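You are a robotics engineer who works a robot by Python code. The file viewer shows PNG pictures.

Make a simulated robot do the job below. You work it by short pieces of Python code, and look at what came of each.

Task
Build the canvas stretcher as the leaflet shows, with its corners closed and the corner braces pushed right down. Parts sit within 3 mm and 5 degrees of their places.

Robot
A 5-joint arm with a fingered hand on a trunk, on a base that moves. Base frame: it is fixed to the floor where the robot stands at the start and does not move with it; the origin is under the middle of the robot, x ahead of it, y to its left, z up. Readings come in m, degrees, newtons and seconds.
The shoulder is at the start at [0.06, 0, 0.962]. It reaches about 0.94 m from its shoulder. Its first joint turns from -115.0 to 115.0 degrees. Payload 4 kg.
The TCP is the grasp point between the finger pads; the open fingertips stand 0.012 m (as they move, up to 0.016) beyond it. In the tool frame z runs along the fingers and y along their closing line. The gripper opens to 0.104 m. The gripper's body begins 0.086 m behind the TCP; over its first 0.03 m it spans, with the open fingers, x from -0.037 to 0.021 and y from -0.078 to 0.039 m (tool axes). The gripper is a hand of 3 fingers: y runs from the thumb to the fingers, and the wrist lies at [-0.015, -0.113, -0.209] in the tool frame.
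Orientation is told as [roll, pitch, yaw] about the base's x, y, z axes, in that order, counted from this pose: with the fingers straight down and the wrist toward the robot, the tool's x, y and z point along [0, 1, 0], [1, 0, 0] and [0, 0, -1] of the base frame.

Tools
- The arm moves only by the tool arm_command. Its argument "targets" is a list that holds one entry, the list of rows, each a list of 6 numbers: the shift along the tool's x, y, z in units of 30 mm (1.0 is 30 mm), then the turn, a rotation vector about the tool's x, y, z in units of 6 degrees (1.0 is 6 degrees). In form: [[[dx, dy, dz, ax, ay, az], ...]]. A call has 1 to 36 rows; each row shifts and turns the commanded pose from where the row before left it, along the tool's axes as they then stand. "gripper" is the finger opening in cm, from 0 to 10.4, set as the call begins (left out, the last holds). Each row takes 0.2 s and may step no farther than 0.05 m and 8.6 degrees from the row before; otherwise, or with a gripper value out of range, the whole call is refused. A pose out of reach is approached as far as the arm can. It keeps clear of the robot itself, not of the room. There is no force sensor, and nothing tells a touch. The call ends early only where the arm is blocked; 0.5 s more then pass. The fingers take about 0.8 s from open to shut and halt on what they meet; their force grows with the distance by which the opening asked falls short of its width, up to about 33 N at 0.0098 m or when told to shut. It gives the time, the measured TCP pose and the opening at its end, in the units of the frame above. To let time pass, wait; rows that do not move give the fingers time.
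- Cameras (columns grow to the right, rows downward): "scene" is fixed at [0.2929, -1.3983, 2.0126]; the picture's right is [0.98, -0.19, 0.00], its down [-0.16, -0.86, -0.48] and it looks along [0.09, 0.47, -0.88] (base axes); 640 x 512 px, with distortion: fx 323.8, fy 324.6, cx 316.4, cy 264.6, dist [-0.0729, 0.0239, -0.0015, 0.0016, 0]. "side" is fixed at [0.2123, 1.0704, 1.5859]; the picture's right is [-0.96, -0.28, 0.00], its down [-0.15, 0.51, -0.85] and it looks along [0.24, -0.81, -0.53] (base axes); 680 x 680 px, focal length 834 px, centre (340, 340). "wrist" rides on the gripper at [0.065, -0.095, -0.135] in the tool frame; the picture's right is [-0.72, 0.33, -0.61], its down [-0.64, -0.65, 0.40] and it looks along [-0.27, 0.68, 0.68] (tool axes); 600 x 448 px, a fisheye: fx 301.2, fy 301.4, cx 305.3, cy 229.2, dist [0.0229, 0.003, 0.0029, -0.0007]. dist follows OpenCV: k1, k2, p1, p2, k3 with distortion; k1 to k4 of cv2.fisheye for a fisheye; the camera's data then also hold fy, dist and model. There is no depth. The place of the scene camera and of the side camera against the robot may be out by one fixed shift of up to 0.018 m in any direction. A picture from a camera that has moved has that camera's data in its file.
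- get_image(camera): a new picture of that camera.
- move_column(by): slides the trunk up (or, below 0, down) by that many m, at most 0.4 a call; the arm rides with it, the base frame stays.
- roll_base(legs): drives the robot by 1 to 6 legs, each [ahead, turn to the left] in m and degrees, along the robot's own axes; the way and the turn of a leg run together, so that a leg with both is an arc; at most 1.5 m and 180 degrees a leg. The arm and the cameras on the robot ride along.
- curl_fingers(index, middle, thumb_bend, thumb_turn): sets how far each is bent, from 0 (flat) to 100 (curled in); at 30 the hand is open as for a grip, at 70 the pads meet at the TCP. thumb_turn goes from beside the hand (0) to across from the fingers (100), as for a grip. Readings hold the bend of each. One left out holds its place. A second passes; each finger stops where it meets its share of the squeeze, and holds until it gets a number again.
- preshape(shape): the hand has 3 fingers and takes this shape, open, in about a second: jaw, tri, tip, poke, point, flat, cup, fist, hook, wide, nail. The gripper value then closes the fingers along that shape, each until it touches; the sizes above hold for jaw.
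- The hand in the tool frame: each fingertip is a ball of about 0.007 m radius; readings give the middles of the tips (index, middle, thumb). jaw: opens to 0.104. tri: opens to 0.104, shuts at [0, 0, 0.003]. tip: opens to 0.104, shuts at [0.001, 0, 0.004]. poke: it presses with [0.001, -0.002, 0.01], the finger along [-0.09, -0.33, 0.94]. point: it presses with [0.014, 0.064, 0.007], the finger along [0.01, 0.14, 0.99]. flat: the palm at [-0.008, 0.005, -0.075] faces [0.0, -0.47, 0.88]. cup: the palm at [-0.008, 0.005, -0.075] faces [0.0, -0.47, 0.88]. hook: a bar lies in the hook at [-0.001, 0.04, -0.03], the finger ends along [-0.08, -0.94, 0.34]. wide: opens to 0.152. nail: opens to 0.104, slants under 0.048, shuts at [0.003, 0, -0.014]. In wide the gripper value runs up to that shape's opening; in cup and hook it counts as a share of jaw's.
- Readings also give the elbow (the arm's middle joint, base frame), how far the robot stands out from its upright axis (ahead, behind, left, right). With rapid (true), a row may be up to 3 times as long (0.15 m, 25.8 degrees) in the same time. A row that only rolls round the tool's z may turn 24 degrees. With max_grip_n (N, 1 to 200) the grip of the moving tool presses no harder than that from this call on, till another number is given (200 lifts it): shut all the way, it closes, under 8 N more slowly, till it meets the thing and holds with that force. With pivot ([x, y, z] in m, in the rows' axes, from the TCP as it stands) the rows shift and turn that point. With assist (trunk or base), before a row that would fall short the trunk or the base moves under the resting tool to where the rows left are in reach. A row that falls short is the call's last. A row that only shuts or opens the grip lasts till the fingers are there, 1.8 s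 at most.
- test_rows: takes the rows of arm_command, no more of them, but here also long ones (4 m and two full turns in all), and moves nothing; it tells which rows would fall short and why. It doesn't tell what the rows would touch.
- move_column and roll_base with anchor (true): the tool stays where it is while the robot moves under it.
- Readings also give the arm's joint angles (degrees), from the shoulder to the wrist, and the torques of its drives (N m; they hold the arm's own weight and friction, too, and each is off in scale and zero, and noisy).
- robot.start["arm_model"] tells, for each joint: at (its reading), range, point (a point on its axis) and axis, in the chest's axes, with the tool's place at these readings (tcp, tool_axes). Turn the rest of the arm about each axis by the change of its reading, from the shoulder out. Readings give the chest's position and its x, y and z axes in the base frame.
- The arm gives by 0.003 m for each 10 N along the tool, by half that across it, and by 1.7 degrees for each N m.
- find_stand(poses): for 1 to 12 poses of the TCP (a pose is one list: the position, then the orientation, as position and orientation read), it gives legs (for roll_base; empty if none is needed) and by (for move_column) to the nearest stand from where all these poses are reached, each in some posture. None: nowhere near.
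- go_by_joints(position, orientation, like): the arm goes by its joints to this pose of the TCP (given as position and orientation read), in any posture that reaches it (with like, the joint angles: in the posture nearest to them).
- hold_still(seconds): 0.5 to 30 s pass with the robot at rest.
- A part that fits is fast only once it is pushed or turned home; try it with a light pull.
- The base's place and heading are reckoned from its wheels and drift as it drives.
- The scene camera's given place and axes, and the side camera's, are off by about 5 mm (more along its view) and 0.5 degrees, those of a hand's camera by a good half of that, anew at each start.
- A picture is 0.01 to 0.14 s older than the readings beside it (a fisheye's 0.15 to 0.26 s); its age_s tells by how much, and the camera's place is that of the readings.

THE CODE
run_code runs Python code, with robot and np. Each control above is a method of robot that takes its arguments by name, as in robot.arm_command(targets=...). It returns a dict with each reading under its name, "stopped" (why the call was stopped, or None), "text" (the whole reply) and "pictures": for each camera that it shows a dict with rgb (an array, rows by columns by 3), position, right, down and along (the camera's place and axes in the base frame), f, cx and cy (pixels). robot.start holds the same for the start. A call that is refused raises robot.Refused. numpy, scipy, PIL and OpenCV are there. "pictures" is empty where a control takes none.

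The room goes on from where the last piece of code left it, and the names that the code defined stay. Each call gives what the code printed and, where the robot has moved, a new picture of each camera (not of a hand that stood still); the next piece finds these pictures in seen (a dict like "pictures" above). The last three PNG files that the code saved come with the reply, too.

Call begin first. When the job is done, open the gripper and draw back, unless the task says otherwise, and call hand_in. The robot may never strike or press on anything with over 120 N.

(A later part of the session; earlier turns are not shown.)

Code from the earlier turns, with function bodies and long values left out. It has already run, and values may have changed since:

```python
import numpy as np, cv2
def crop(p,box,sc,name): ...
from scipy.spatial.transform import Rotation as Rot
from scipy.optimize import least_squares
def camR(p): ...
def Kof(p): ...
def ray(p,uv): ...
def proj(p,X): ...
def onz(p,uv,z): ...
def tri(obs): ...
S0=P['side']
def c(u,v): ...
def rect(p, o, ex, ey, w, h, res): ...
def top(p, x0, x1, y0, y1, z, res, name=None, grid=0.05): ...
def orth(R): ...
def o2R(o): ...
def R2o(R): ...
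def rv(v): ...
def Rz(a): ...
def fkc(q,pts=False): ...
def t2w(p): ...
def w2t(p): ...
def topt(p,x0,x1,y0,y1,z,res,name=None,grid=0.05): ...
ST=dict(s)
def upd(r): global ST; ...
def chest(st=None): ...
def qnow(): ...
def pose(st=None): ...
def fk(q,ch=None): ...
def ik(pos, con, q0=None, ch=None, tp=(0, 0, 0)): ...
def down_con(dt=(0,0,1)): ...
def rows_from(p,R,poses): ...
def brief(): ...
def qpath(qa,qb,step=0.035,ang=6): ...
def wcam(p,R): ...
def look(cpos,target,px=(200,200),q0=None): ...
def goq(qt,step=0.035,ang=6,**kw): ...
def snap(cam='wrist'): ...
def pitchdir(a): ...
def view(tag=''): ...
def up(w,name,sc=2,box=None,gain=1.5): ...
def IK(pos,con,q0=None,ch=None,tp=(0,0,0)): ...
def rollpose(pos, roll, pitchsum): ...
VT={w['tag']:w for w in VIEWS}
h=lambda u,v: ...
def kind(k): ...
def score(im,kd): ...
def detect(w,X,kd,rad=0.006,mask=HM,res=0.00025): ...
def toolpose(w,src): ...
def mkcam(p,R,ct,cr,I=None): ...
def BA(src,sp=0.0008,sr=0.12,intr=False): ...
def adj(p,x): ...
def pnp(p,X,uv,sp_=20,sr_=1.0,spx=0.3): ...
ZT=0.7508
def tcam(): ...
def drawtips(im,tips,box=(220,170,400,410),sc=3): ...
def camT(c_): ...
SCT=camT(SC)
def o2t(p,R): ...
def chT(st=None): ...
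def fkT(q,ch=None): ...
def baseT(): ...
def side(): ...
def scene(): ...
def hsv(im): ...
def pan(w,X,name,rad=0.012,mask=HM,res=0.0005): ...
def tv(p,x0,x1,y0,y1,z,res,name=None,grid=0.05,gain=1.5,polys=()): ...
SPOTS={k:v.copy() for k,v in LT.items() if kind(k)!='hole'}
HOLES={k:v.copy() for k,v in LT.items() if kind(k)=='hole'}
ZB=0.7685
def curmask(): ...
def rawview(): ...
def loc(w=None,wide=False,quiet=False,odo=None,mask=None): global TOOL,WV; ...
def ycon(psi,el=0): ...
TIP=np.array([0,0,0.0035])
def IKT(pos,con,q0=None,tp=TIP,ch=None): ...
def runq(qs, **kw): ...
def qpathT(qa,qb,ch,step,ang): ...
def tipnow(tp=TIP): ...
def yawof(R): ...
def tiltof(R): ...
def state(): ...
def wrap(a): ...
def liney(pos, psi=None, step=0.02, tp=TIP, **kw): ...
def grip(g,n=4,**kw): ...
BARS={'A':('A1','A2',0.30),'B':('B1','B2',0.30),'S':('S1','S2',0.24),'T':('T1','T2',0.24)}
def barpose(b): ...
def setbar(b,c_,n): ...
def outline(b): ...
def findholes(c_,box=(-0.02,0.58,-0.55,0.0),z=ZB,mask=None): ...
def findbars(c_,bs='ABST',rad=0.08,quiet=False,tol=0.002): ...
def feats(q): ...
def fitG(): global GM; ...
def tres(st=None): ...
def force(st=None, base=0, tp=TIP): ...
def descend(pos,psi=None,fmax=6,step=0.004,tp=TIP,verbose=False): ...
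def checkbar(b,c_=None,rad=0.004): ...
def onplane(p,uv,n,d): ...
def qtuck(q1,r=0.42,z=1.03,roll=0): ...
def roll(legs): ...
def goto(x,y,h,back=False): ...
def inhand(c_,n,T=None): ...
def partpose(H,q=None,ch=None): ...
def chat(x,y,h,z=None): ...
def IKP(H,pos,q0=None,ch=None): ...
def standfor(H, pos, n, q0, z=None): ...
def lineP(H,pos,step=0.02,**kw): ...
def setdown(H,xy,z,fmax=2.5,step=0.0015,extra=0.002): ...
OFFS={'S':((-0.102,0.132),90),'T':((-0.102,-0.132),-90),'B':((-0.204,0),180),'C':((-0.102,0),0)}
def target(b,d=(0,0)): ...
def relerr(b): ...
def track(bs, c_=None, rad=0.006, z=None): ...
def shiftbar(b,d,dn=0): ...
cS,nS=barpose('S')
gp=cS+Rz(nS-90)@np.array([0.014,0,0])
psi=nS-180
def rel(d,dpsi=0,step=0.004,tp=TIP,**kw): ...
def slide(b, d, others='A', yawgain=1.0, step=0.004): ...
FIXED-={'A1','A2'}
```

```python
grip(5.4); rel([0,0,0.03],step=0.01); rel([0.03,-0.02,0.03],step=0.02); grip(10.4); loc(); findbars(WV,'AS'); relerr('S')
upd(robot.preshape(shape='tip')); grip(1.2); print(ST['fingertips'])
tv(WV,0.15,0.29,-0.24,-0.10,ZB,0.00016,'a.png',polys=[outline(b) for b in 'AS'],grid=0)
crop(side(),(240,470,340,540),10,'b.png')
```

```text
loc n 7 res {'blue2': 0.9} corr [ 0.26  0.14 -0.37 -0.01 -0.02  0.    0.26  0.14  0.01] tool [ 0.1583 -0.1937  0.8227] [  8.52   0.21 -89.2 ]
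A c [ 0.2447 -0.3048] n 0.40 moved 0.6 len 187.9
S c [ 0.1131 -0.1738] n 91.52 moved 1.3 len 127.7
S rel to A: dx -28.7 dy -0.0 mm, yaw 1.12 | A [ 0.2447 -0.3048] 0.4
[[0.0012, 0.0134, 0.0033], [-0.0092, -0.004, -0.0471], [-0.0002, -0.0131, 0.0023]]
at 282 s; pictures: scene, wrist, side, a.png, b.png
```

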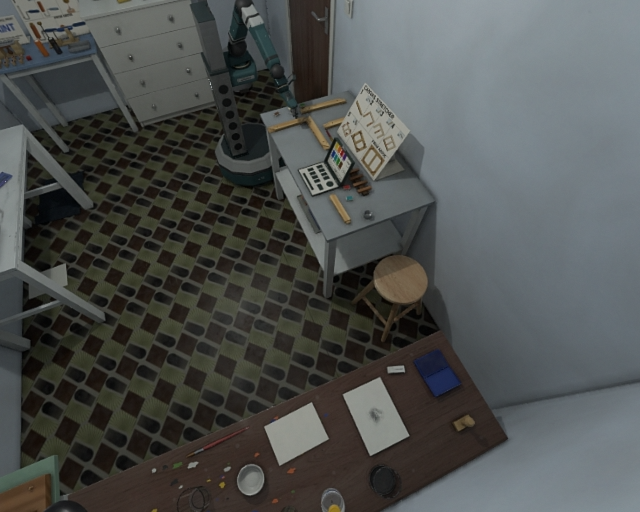

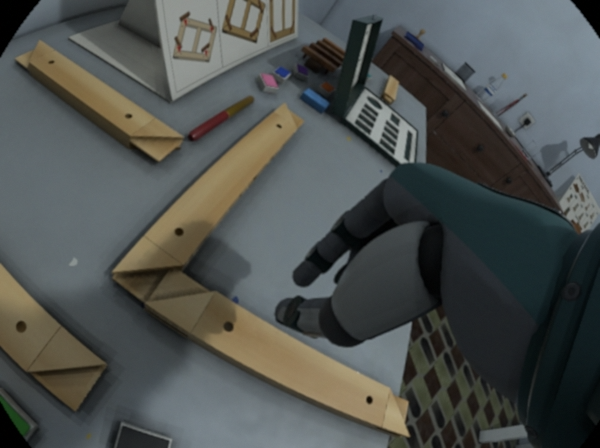

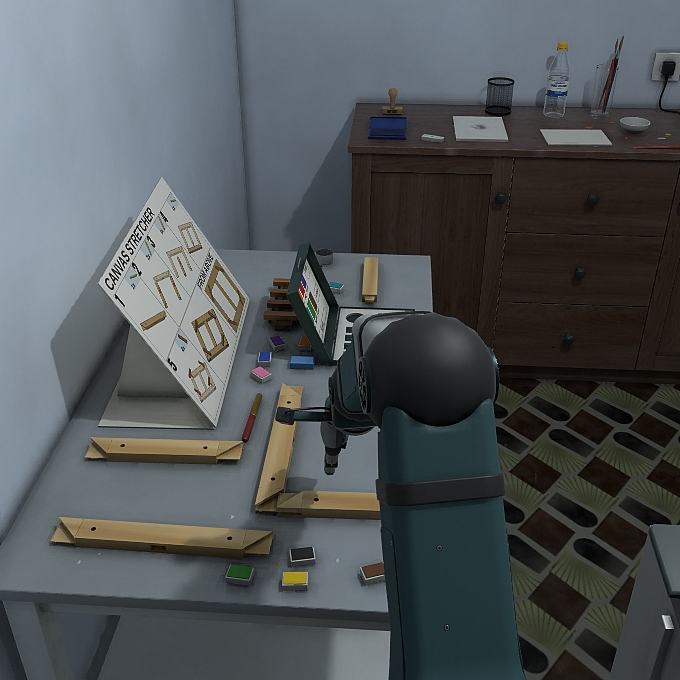

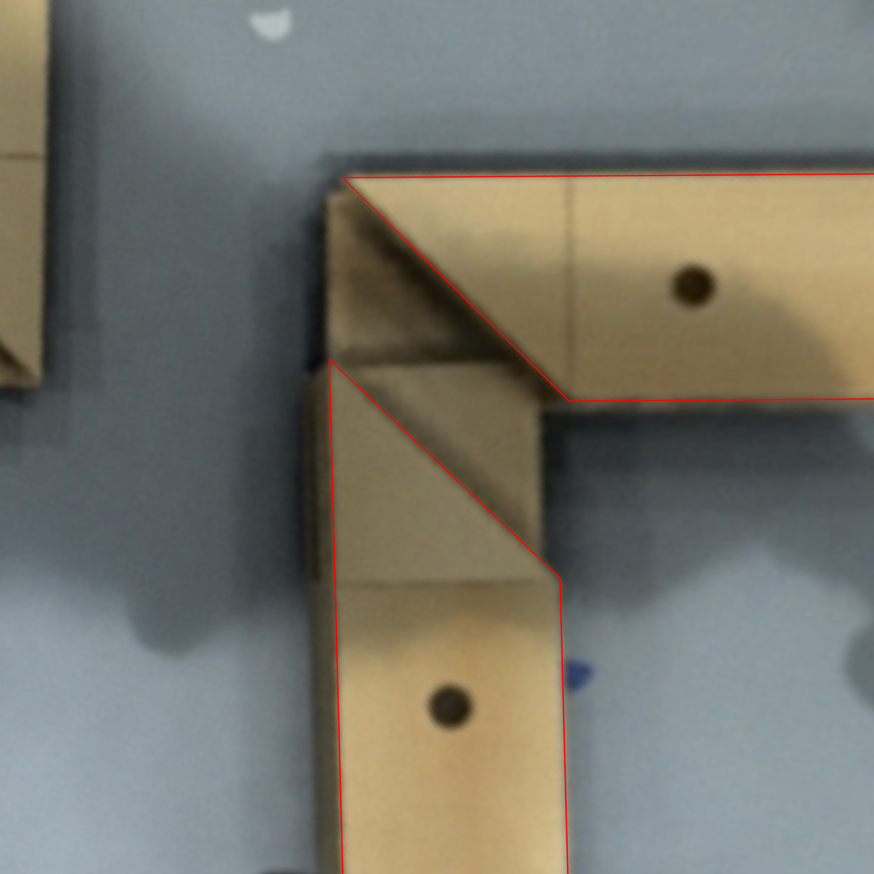

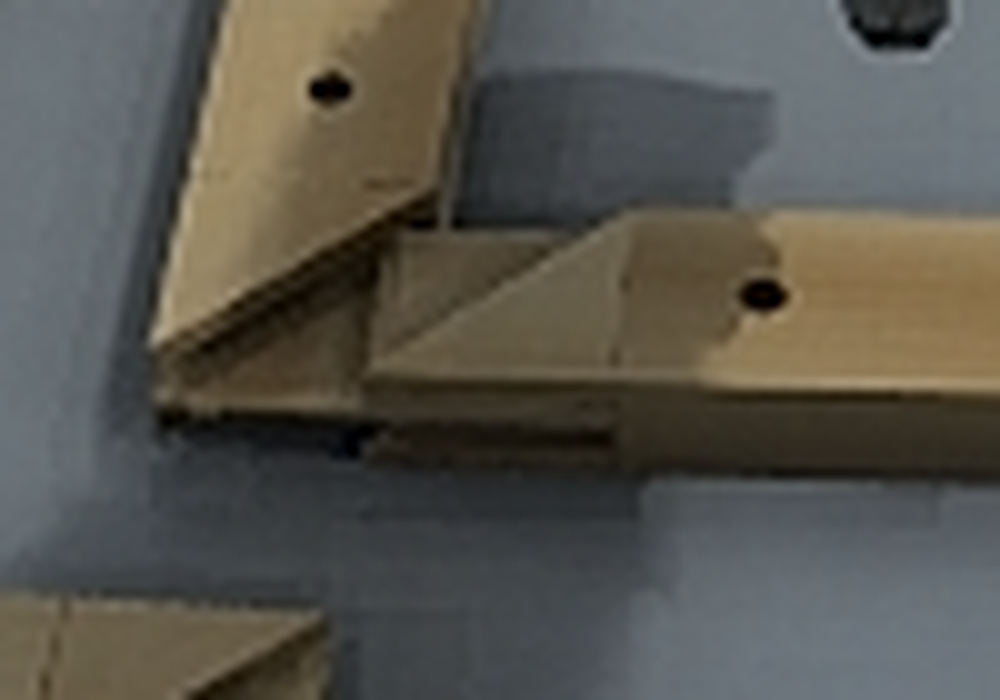

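```python
SPOTS.pop('blue2')
def barend(b,sgn=-1):
    c2,n=barpose(b); nA=barpose('A')[1]; ax=Rz(n+90)[:,0]; ax=ax*np.sign(ax@Rz(nA)[:,0]); return c2+sgn*ax*BARS[b][2]/2,ax
e,ax=barend('S'); pp=e-ax*0.014; psi=barpose('S')[1]-180
liney([pp[0],pp[1],ZT+0.06],psi); liney([pp[0],pp[1],ZT+0.035],psi); loc(); print(track('SA')); 
print(descend([pp[0],pp[1],ZT+0.0112],psi)); loc(); state(); print(track('SA')); relerr('S')
for i in range(4):
    a0=HOLES['A1'].copy(); rel(ax*0.004,0,0.002); loc(quiet=True); print(track('SA',rad=0.007),force().round(1)); relerr('S')
    if np.linalg.norm(HOLES['A1']-a0)>0.0015: print('A moved',HOLES['A1']-a0); break
```

```text
loc n 2 res {} corr [ 0.04  0.21 -0.4   0.03  0.02  0.01  0.04  0.21  0.  ] tool [-0.0212 -0.177   0.7892] [ -4.24  -0.03 -88.57]
{'S': ['S1', 'S2'], 'A': []}
True
loc n 2 res {} corr [-0.09  0.16 -0.42  0.03  0.02  0.01 -0.09  0.16 -0.  ] tool [-0.0214 -0.1761  0.7653] [ -4.32   0.01 -88.51]
t 290.4 tip [-0.022  -0.1775  0.7628] yaw -88.50 tilt -4.29 el 0.09 q [ 93.9  31.6 110.2   0.9  -7.1] w 0.0102 tq [ -1.17 -23.82  -6.49  -0.78  -0.05]
{'S': ['S1', 'S2'], 'A': []}
S rel to A: dx -29.1 dy -0.5 mm, yaw 1.09 | A [ 0.2447 -0.3048] 0.4
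{'S': ['S1', 'S2'], 'A': []} [-0.2 -0.2 -0.1]
S rel to A: dx -29.2 dy -0.3 mm, yaw 1.02 | A [ 0.2447 -0.3048] 0.4
{'S': ['S1', 'S2'], 'A': []} [-0.3 -0.   0.1]
S rel to A: dx -27.4 dy -0.3 mm, yaw 1.17 | A [ 0.2447 -0.3048] 0.4
{'S': ['S1', 'S2'], 'A': []} [-0.  -0.1 -0.2]
S rel to A: dx -23.1 dy -1.3 mm, yaw 0.83 | A [ 0.2447 -0.3048] 0.4
{'S': ['S1', 'S2'], 'A': []} [-0.3 -0.3 -0.1]
S rel to A: dx -20.3 dy -1.3 mm, yaw 0.62 | A [ 0.2447 -0.3048] 0.4
at 295 s; pictures: scene, wrist, side
```

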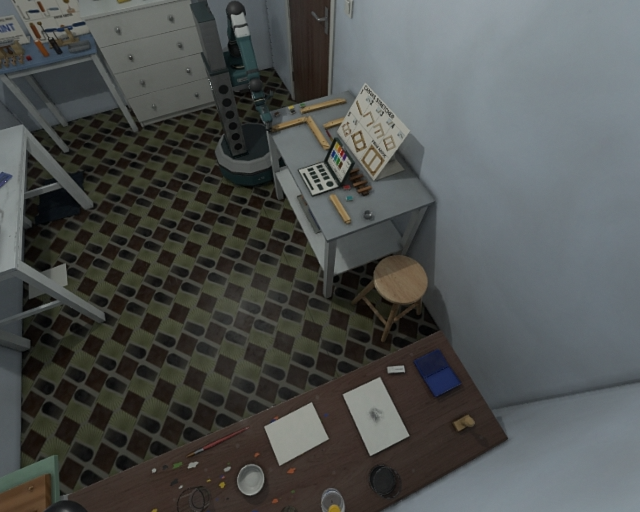

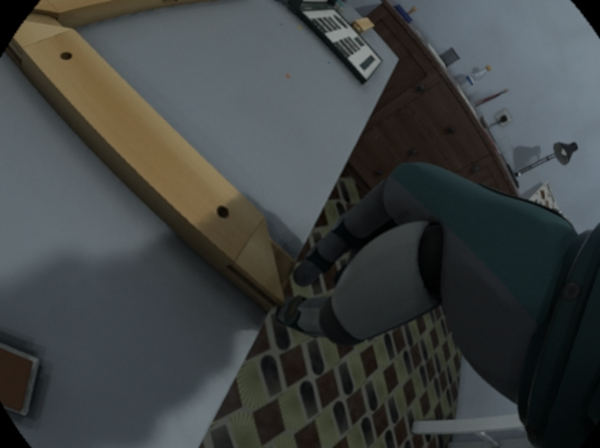

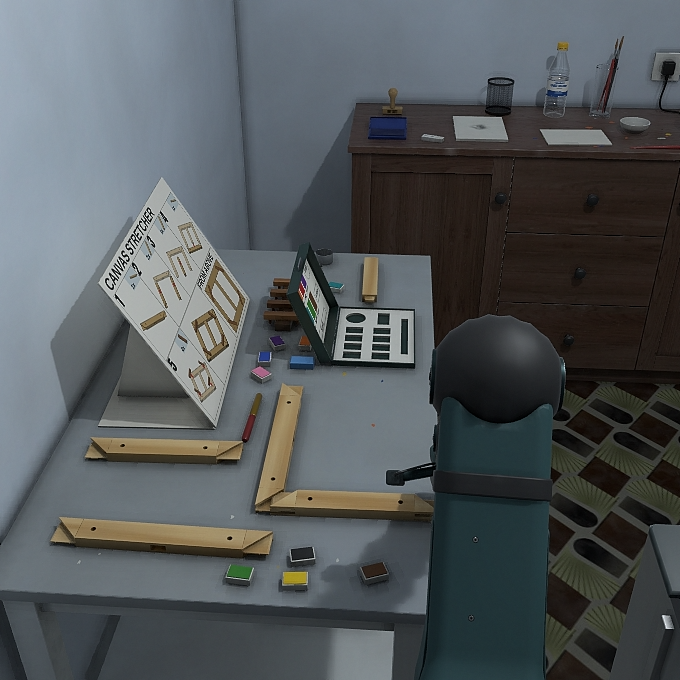

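```python
print(track('SA',side())); relerr('S')
for i in range(6):
    a0=HOLES['A1'].copy(); rel(ax*0.004,0,0.002); sv=side(); print(track('SA',sv,rad=0.007),force().round(1)); e,_=relerr('S')
    if np.linalg.norm(HOLES['A1']-a0)>0.0015: print('A moved',HOLES['A1']-a0); break
crop(sv,(240,470,340,540),10,'b.png')
```

```text
{'S': ['S1', 'S2'], 'A': ['A1', 'A2']}
S rel to A: dx -20.3 dy -1.7 mm, yaw 0.94 | A [ 0.2446 -0.3052] 0.29
{'S': ['S1', 'S2'], 'A': ['A1', 'A2']} [-1.1  0.5  1.5]
S rel to A: dx -16.3 dy -1.6 mm, yaw 0.52 | A [ 0.2446 -0.3051] 0.29
{'S': ['S1', 'S2'], 'A': ['A1', 'A2']} [-0.6 -0.7 -0.4]
S rel to A: dx -12.4 dy -1.8 mm, yaw 0.72 | A [ 0.2446 -0.3051] 0.29
{'S': ['S1', 'S2'], 'A': ['A1', 'A2']} [-0.9 -0.5 -0.7]
S rel to A: dx -8.4 dy -1.5 mm, yaw 0.53 | A [ 0.2446 -0.3051] 0.29
{'S': ['S1', 'S2'], 'A': ['A1', 'A2']} [-1.  -0.3 -0.5]
S rel to A: dx -4.8 dy -1.3 mm, yaw 0.27 | A [ 0.2446 -0.3052] 0.28
{'S': ['S1', 'S2'], 'A': ['A1', 'A2']} [-0.3  0.2  0.2]
S rel to A: dx -0.7 dy -1.0 mm, yaw 0.15 | A [ 0.2446 -0.3051] 0.28
{'S': ['S1', 'S2'], 'A': ['A1', 'A2']} [-0.5  0.2  0.2]
S rel to A: dx 0.2 dy -1.7 mm, yaw 1.11 | A [ 0.2459 -0.3054] -0.74
A moved [ 0.003  -0.0003  0.    ]
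at 300 s; pictures: scene, wrist, side, b.png
```

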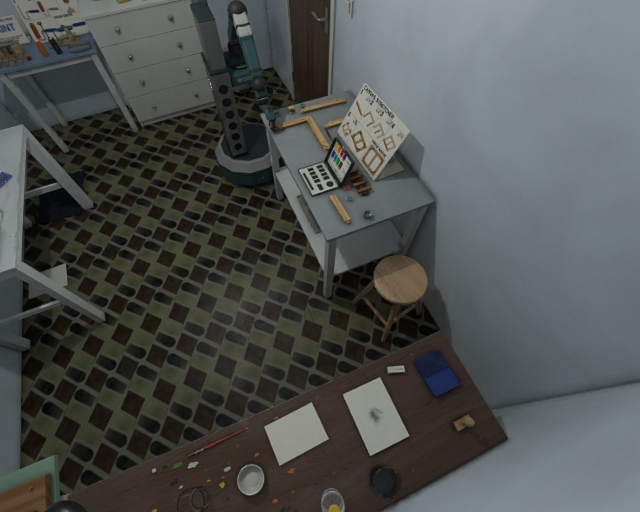

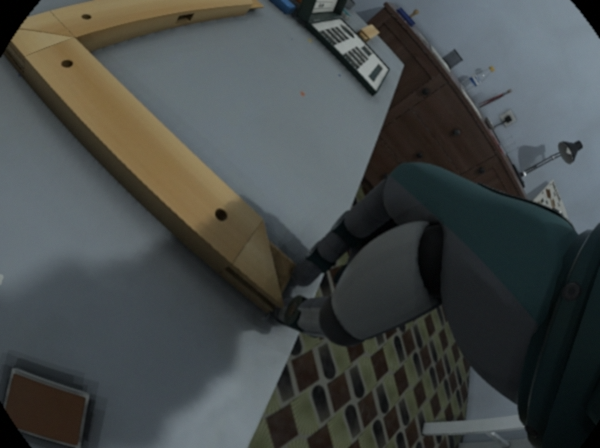

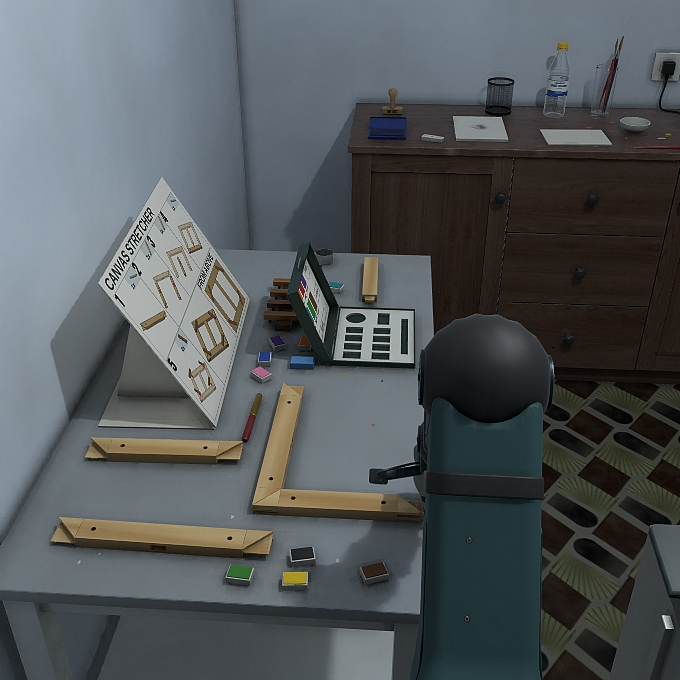

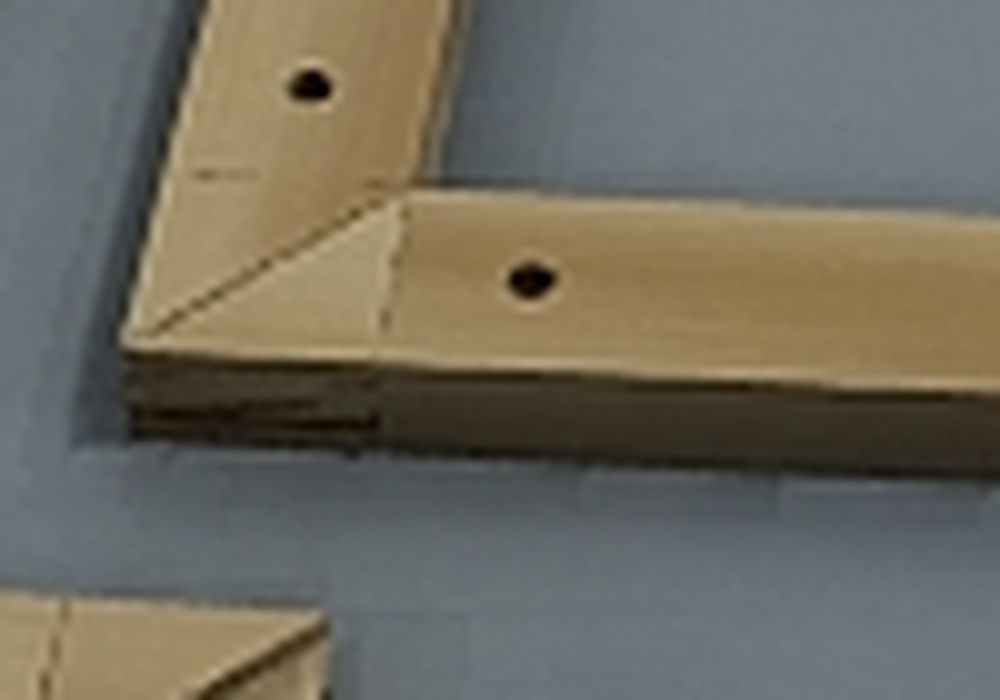

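```python
rel(-ax*0.006); rel([0,0,0.05],step=0.015); upd(robot.preshape(shape='jaw')); grip(10.4)
runq([IKT([0.14,-0.22,0.88],down_con(pitchdir(-8)))]); loc(); findbars(WV); relerr('S')
sv=side(); S0T=dict(SCT,rgb=S0['rgb'])
g=lambda t:VT[t]['T']
print('leaf BL',tri([(S0T,(215,428)),(g('mid1'),h(188,312)),(g('mid2'),h(533,270))]))
print('leaf TL',tri([(S0T,(99,283)),(g('mid3'),h(1150,292)),(g('cal6'),(532,104))]))
print('leaf TR',tri([(S0T,(162,177)),(g('mid1'),h(926,158)),(g('mid2'),h(1171,320))]))
print('leaf BR',tri([(g('rack'),h(221,420)),(g('rack2'),h(205,302)),(g('rack3'),h(108,449))]))
print('lid back R',tri([(g('rack'),h(160,610)),(g('rack2'),h(176,309))]))
print('lid front R',tri([(g('rack'),h(172,680)),(g('rack2'),h(178,362))]))
print('lid back L',tri([(g('mid1'),h(495,479)),(S0T,(287.5,291))]))
print('hinge R',tri([(g('rack'),h(243,797)),(g('rack2'),h(197,668))]))
for nm,a in {'b4 FL':[(310,476),(289,349),(208,521)],'b4 FR':[(341,473),(320,346),(245,519)],'b4 NL':[(340,630),(315,492),(246,721)],'b4 NR':[(373,625),(349,488),(286,713)],'b3 FL':[(219,488),(202,350),(95,530)],'b3 NR':[(283,646),(256,501),(167,737)],'rail FR':[(373,519),(347,396),(288,580)],'rail NR':[(385,572),(358,445),(300,648)]}.items():
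    print(nm,tri([(g(t),h(*u)) for t,u in zip(('rack','rack2','rack3'),a)]))
crop(S0T,(255,235,345,345),10,'a.png')
```

```text
loc n 8 res {} corr [ 0.2   0.3  -0.04 -0.02  0.01  0.05  0.2   0.3   0.02] tool [ 0.1429 -0.2191  0.8844] [ -0.02   7.82 -79.06]
A c [ 0.2461 -0.3051] n -0.77 moved 0.5 len 187.8
B not found
S not found
T c [ 0.4217 -0.2718] n -88.19 moved 0.6 len 127.9
S rel to A: dx -0.0 dy -2.1 mm, yaw 1.14 | A [ 0.2461 -0.3051] -0.77
leaf BL (array([ 0.357 , -0.3406,  0.7534]), [0.0002, 0.0004, 0.0005])
leaf TL (array([ 0.5052, -0.3356,  1.0151]), [0.0005, 0.0007, 0.0009])
leaf TR (array([ 0.5203, -0.7512,  1.0161]), [0.0013, 0.0012, 0.0004])
leaf BR (array([ 0.3704, -0.7599,  0.7581]), [0.0002, 0.0002, 0.0001])
lid back R (array([ 0.2625, -0.7315,  0.8947]), [0.0002, 0.0002])
lid front R (array([ 0.2443, -0.7312,  0.8981]), [0.0002, 0.0002])
lid back L (array([ 0.2595, -0.5349,  0.9018]), [0.0003, 0.0003])
hinge R (array([ 0.1894, -0.7312,  0.7618]), [0.0002, 0.0002])
b4 FL (array([ 0.3301, -0.7997,  0.7724]), [0.0006, 0.0003, 0.0004])
b4 FR (array([ 0.3273, -0.8141,  0.7791]), [0.0007, 0.0002, 0.0005])
b4 NL (array([ 0.2532, -0.7986,  0.7728]), [0.0008, 0.0001, 0.0008])
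b4 NR (array([ 0.2522, -0.8142,  0.7754]), [0.0005, 0.0003, 0.0004])
b3 FL (array([ 0.3293, -0.7543,  0.7749]), [0.0002, 0.0003, 0.0002])
b3 NR (array([ 0.2521, -0.7697,  0.7748]), [0.0002, 0.0006, 0.0005])
rail FR (array([ 0.3047, -0.8291,  0.7661]), [0.0003, 0.001, 0.0008])
rail NR (array([ 0.2766, -0.8281,  0.7672]), [0.0003, 0.0005, 0.0003])
at 306 s; pictures: scene, wrist, side, a.png
```

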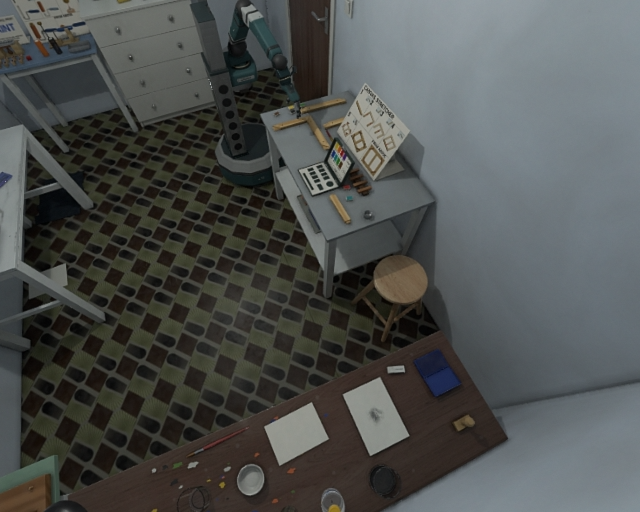

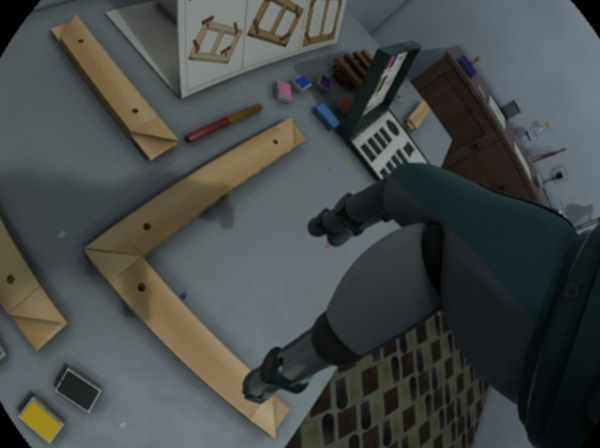

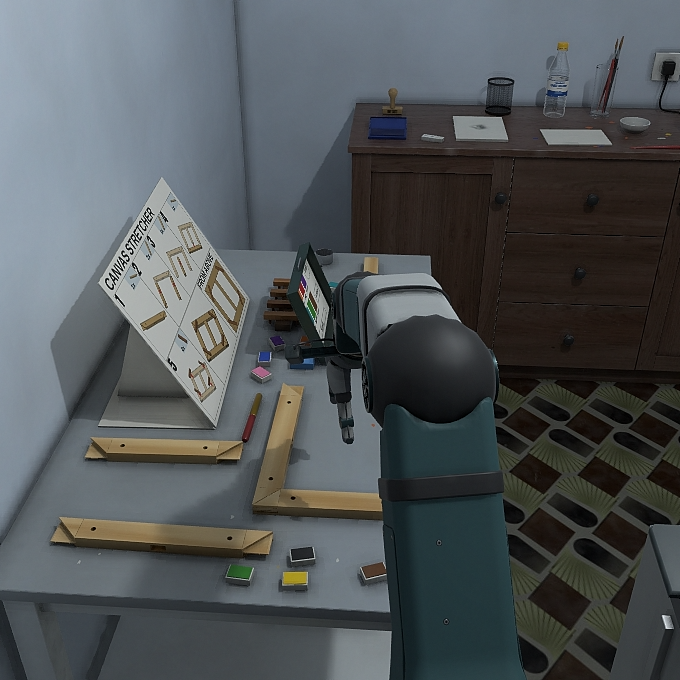

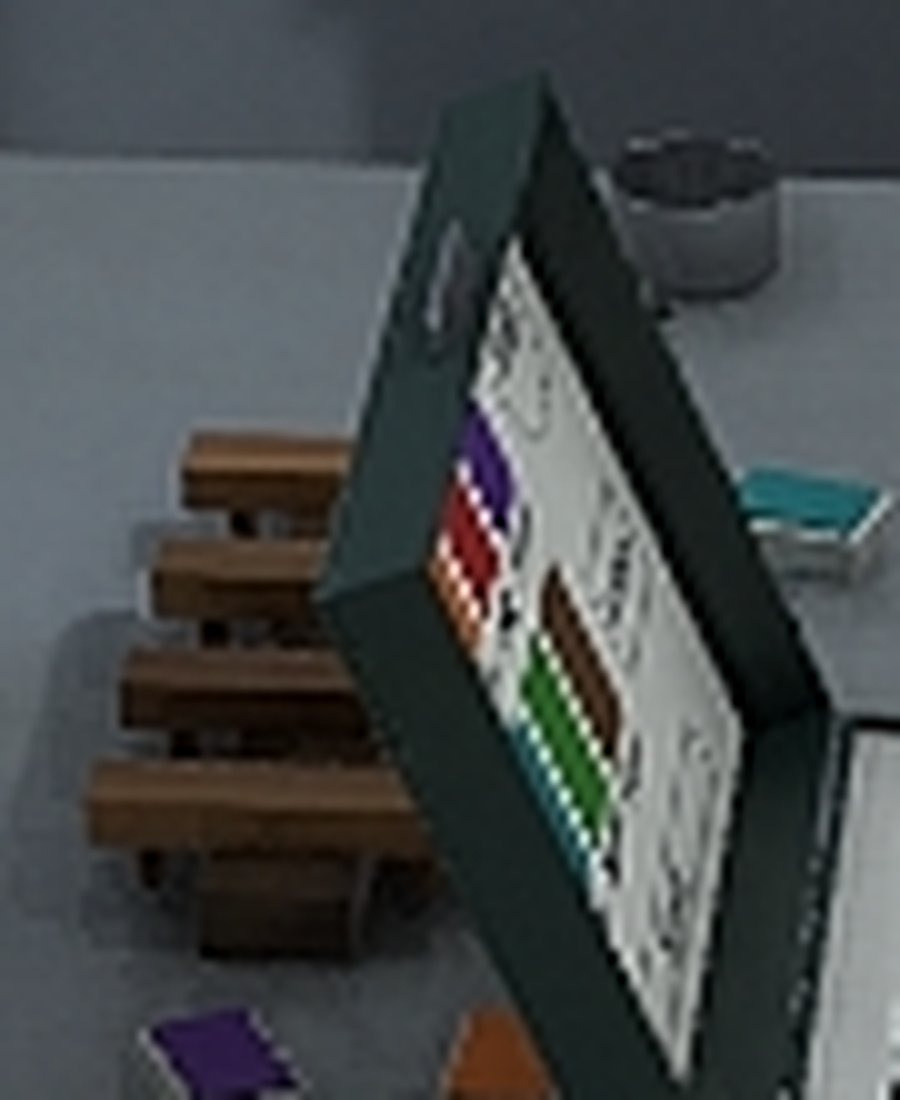

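```python
runq([IKT([0.10,-0.14,0.90],down_con(pitchdir(-5)))])
roll([(0.205-baseT()[0],0)])
cT,nT=barpose('T'); q=IKT([0.34,-0.18,ZT+0.11],ycon(nT)); runq([q]); loc(wide=True); print(baseT()); findbars(WV,'BT')
cT,nT=barpose('T'); gp=cT+Rz(nT+90)@np.array([0.006,0,0])
grip(5.6); liney([gp[0],gp[1]+0.04,ZT+0.045],nT); liney([gp[0],gp[1],ZT+0.034],nT); loc(); state(); checkbar('T')
```

```text
base [ 0.2118  0.3956 -0.2694] None
loc n 4 res {} corr [-0.   -0.    0.57 -0.   -0.01  0.   -5.52 -0.17 -0.05] tool [ 0.3345 -0.1812  0.8637] [  2.44   0.09 -88.07]
[ 0.206   0.3955 -0.3171]
B not found
T c [ 0.4217 -0.2717] n -88.29 moved 0.2 len 127.8
loc n 1 res {} corr [ 0.09  0.21 -0.12  0.    0.    0.    0.09  0.21  0.01] tool [ 0.4271 -0.2703  0.7895] [  7.95  -0.06 -88.53]
t 316.2 tip [ 0.4269 -0.2718  0.786 ] yaw -88.58 tilt 7.93 el 0.08 q [78.1 43.4 84.3 14.5 13. ] w 0.0556 tq [ -1.11 -28.9   -6.83  -0.85  -0.06]
check {'T1': None, 'T2': array([-0., -0.])}
at 316 s; pictures: scene, wrist, side
```

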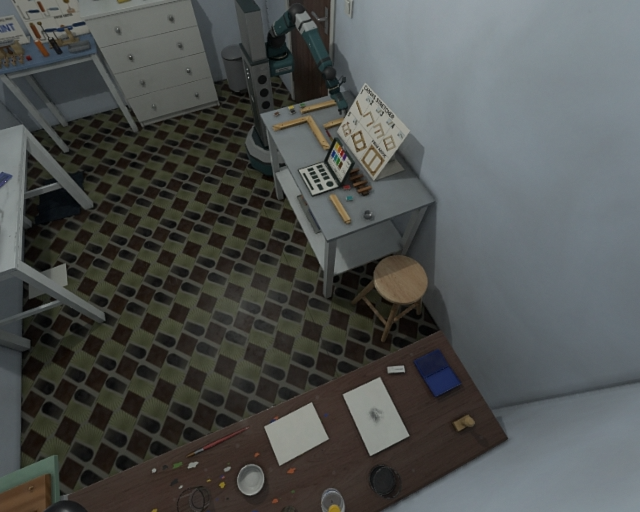

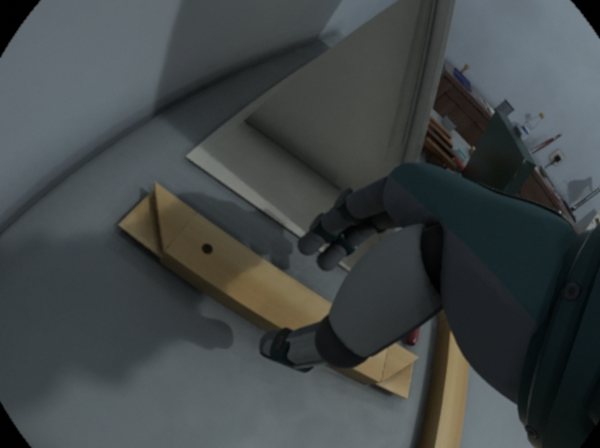

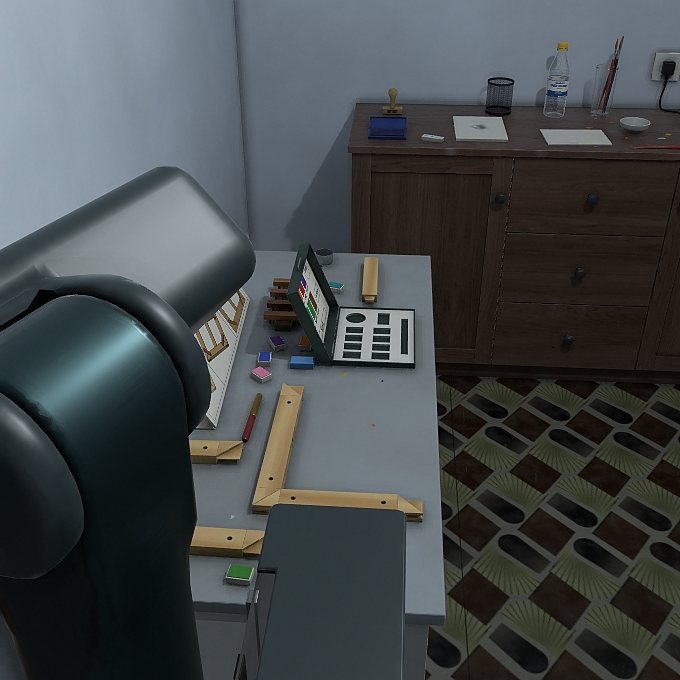

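```python
ok=descend([gp[0],gp[1],ZT+0.0105],nT); loc(); state()
if ok and checkbar('T'):
    FIXED-={'T1','T2'}
    grip(0,6,max_grip_n=15); loc(); state(); print(ST['fingertips'],force()); checkbar('T',rad=0.007); print(track('T'))
    HT=inhand(*barpose('T')); cT,nT=barpose('T')
    lineP(HT,cT+[0,0,0.012],step=0.004); lineP(HT,cT+[0,0.05,0.04],step=0.01); lineP(HT,[0.38,-0.14,0.89]); loc(); state()
    for Y in(-0.38,-0.40,-0.42,-0.437):
        for hd in(0,-45,-90):
            # stand needed
            def f(x):
                p,R=fk(x[:5],chat(x[5],0.385,hd)); return np.r_[(p+R@HT[0]-[0.10,Y,ZB])*10,Rot.from_matrix(R@HT[1]@Rz(-90.7).T).as_rotvec()]
            r=least_squares(f,np.r_[80+hd,60,50,30,12,0],x_scale=[50]*5+[1]); print(Y,hd,r.x.round(3),np.abs(r.fun).max().round(4))
```

```text
loc n 1 res {} corr [ 0.08  0.09 -0.06 -0.    0.    0.    0.08  0.09  0.01] tool [ 0.4274 -0.2714  0.7638] [  7.69  -0.   -88.41]
t 320.3 tip [ 0.4268 -0.2718  0.7605] yaw -88.35 tilt 7.73 el 0.01 q [78.1 45.9 84.4 12.  12.7] w 0.0556 tq [ -1.1  -28.42  -7.12  -0.8   -0.06]
check {'T1': array([0.1, 0.2]), 'T2': array([-0., -0.])}
loc n 0 res {} corr [0. 0. 0. 0. 0. 0. 0. 0. 0.] tool [ 0.4272 -0.2717  0.7633] [  7.69  -0.04 -88.42]
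t 323.4 tip [ 0.4267 -0.2719  0.7596] yaw -88.35 tilt 7.73 el 0.01 q [78.1 46.  84.4 11.9 12.7] w 0.029 tq [ -1.3  -28.32  -7.05  -0.81  -0.07]
[[0.0058, 0.0199, 0.0038], [-0.0105, 0.0219, 0.0044], [0.0007, -0.0254, 0.0031]] [-0.1422 -0.0658 -0.0825]
check {'T1': None, 'T2': array([-0.6,  2.7])}
{'T': ['T2']}
loc n 3 res {} corr [0.03 0.15 0.29 0.01 0.   0.04 0.03 0.15 0.01] tool [ 0.3889 -0.1432  0.884 ] [  7.73   0.08 -89.58]
t 328.4 tip [ 0.3883 -0.1438  0.88  ] yaw -89.62 tilt 7.77 el -0.09 q [ 79.3  15.8 112.1  14.5  12.8] w 0.029 tq [ -0.95 -19.96  -7.44  -0.9   -0.07]
-0.38 0 [80.77  64.262 49.049 28.972 12.634 -0.102] 0.0
-0.38 -45 [35.765 54.901 67.208 20.172 12.64  -0.077] 0.0
-0.38 -90 [-9.236 51.757 73.272 17.248 12.642 -0.032] 0.0
-0.4 0 [80.77  70.779 36.352 35.152 12.634 -0.105] 0.0
-0.4 -45 [35.765 58.889 59.484 23.909 12.64  -0.08 ] 0.0
-0.4 -90 [-9.236 55.338 66.354 20.585 12.642 -0.035] 0.0
-0.42 0 [81.767 83.174 12.297 46.225 11.874 -0.093] 0.0114
-0.42 -45 [35.765 63.606 50.321 28.354 12.64  -0.084] 0.0
-0.42 -90 [-9.236 59.393 58.497 24.387 12.642 -0.038] 0.0
-0.437 0 [84.546 83.618 12.298 43.063  9.863 -0.054] 0.0611
-0.437 -45 [35.765 68.715 40.373 33.193 12.64  -0.086] 0.0
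-0.437 -90 [-9.236 63.432 50.651 28.193 12.642 -0.041] 0.0
at 328 s; pictures: scene, wrist, side
```

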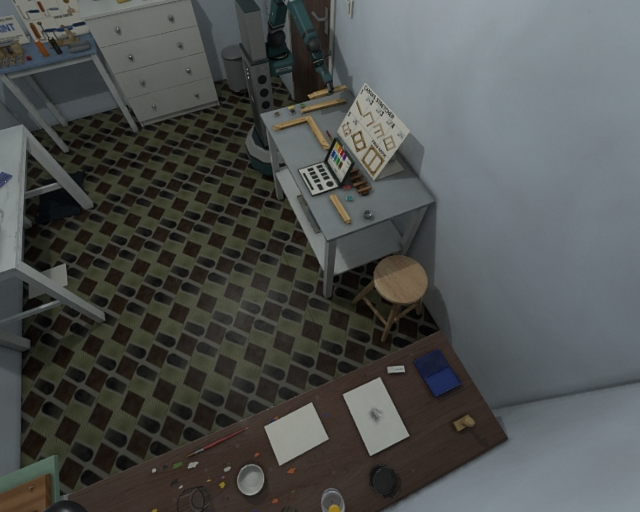

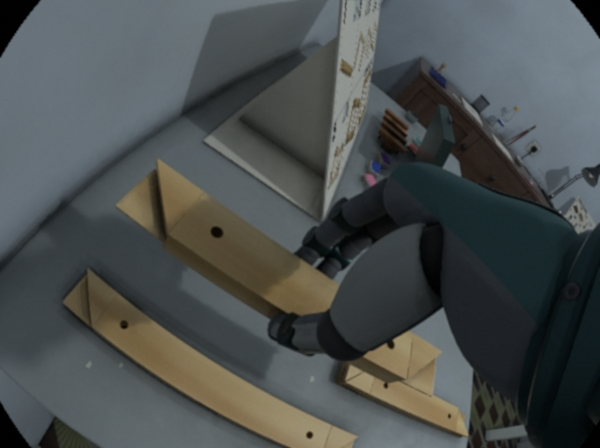

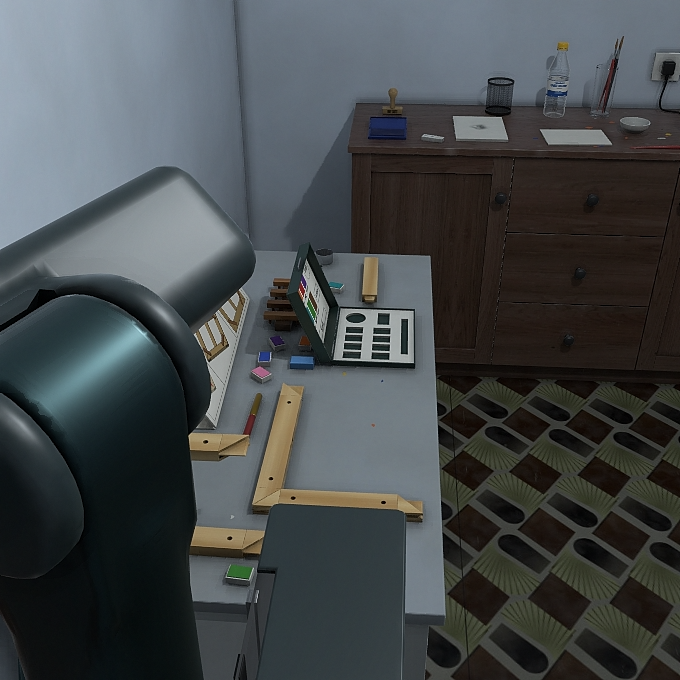

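```python
roll([(-0.245,0),(0,-89.5)])
q=qnow(); q[0]=-10; runq([q]); loc(wide=True); print(baseT()); print(track('AS')); relerr('S')
ct,nt=target('T',(-0.044,-0.001)); print(ct,nt)
q=IKP(HT,ct+[0,0.02,0.06]); print(q,partpose(HT,q)); runq([q]); loc(); state()
print(partpose(HT,IKP(HT,ct)))
```

```text
base [ -0.0451   0.3972 -87.7171] None
loc n 6 res {} corr [ 0.    0.   -0.46  0.    0.03 -0.    5.89  0.3   0.06] tool [ 0.1003 -0.2023  0.8867] [  7.74  -0.01 -88.17]
[ -0.0392   0.3975 -87.559 ]
{'A': ['A1', 'A2'], 'S': ['S1', 'S2']}
S rel to A: dx 0.3 dy -1.6 mm, yaw 0.91 | A [ 0.246  -0.3053] -0.79
[ 0.0982 -0.4363  0.7685] -90.79462818719634
[-6.8099 55.9504 55.0898 31.2327 12.6503] (array([ 0.0982, -0.4163,  0.8285]), np.float64(-91.03472417742982), np.float64(0.0))
loc n 3 res {} corr [ 0.07 -0.12 -0.7   0.02  0.03  0.03  0.07 -0.12  0.01] tool [ 0.1021 -0.417   0.8215] [  7.56  -0.1  -91.12]
t 342.4 tip [ 0.1014 -0.4177  0.8194] yaw -91.18 tilt 7.55 el 0.13 q [-6.6 55.4 56.2 30.6 12.4] w 0.0287 tq [ -0.91 -32.85  -7.75  -0.9   -0.04]
(array([ 0.0982, -0.4363,  0.7685]), np.float64(-91.2600531087397), np.float64(0.0))
at 342 s; pictures: scene, wrist, side
```

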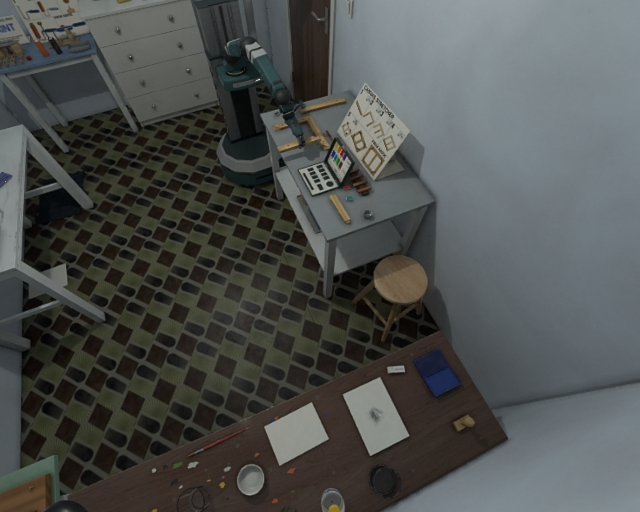

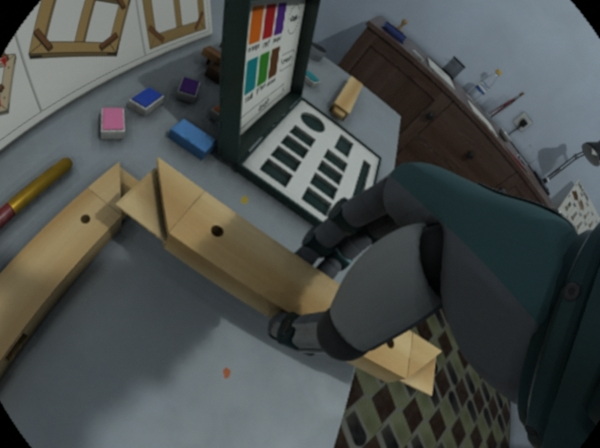

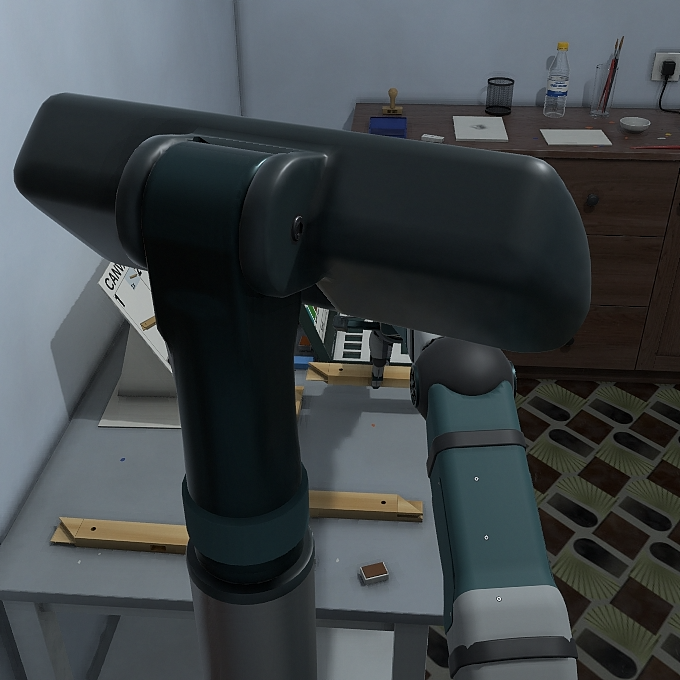

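```python
setdown(HT,ct[:2],ZB); c2,n2,_=partpose(HT); setbar('T',c2,n2)
grip(5.4); rel([0.009,0,0]); loc(); print(track('TA')); relerr('T')
grip(0,6,max_grip_n=6); loc(); print(track('TA')); relerr('T')
slide('T',(-0.041,-0.001)); slide('T',(-0.039,-0.001))
tv(WV,0.15,0.29,-0.50,-0.36,ZB,0.00016,'a.png',polys=[outline(b) for b in 'AT'],grid=0)
```

```text
[ 0.0985 -0.4376  0.7732] [-0.  -0.1  0.1]
[ 0.0981 -0.4353  0.7701] [0.8 0.  0.1]
[ 0.0986 -0.436   0.7695] [-0.3  0.5  1.2]
[ 0.0972 -0.4375  0.7693] [0.4 0.9 3.9]
loc n 3 res {} corr [-0.   -0.07 -0.02 -0.02  0.01 -0.   -0.   -0.07 -0.  ] tool [ 0.1116 -0.4412  0.7635] [  8.11  -0.25 -91.35]
{'T': ['T2'], 'A': ['A2']}
T rel to A: dx -43.5 dy -2.8 mm, yaw -0.51 | A [ 0.2459 -0.3056] -0.79
loc n 3 res {} corr [ 0.13  0.11 -0.57  0.01  0.01  0.03  0.13  0.11  0.01] tool [ 0.1123 -0.4412  0.7634] [  8.08  -0.17 -91.3 ]
{'T': ['T1', 'T2'], 'A': ['A2']}
T rel to A: dx -43.1 dy -2.8 mm, yaw 0.08 | A [ 0.2458 -0.3055] -0.79
{'T': ['T1', 'T2'], 'A': ['A2']} F [-1.1 -1.4  3.2] z 0.7608
T rel to A: dx -41.1 dy -1.2 mm, yaw 0.11 | A [ 0.2459 -0.3054] -0.79
{'T': ['T1', 'T2'], 'A': ['A2']} F [-2.1 -0.6  3.2] z 0.7602
T rel to A: dx -39.2 dy -0.3 mm, yaw -0.35 | A [ 0.2461 -0.3056] -0.79
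at 355 s; pictures: scene, wrist, side, a.png
```

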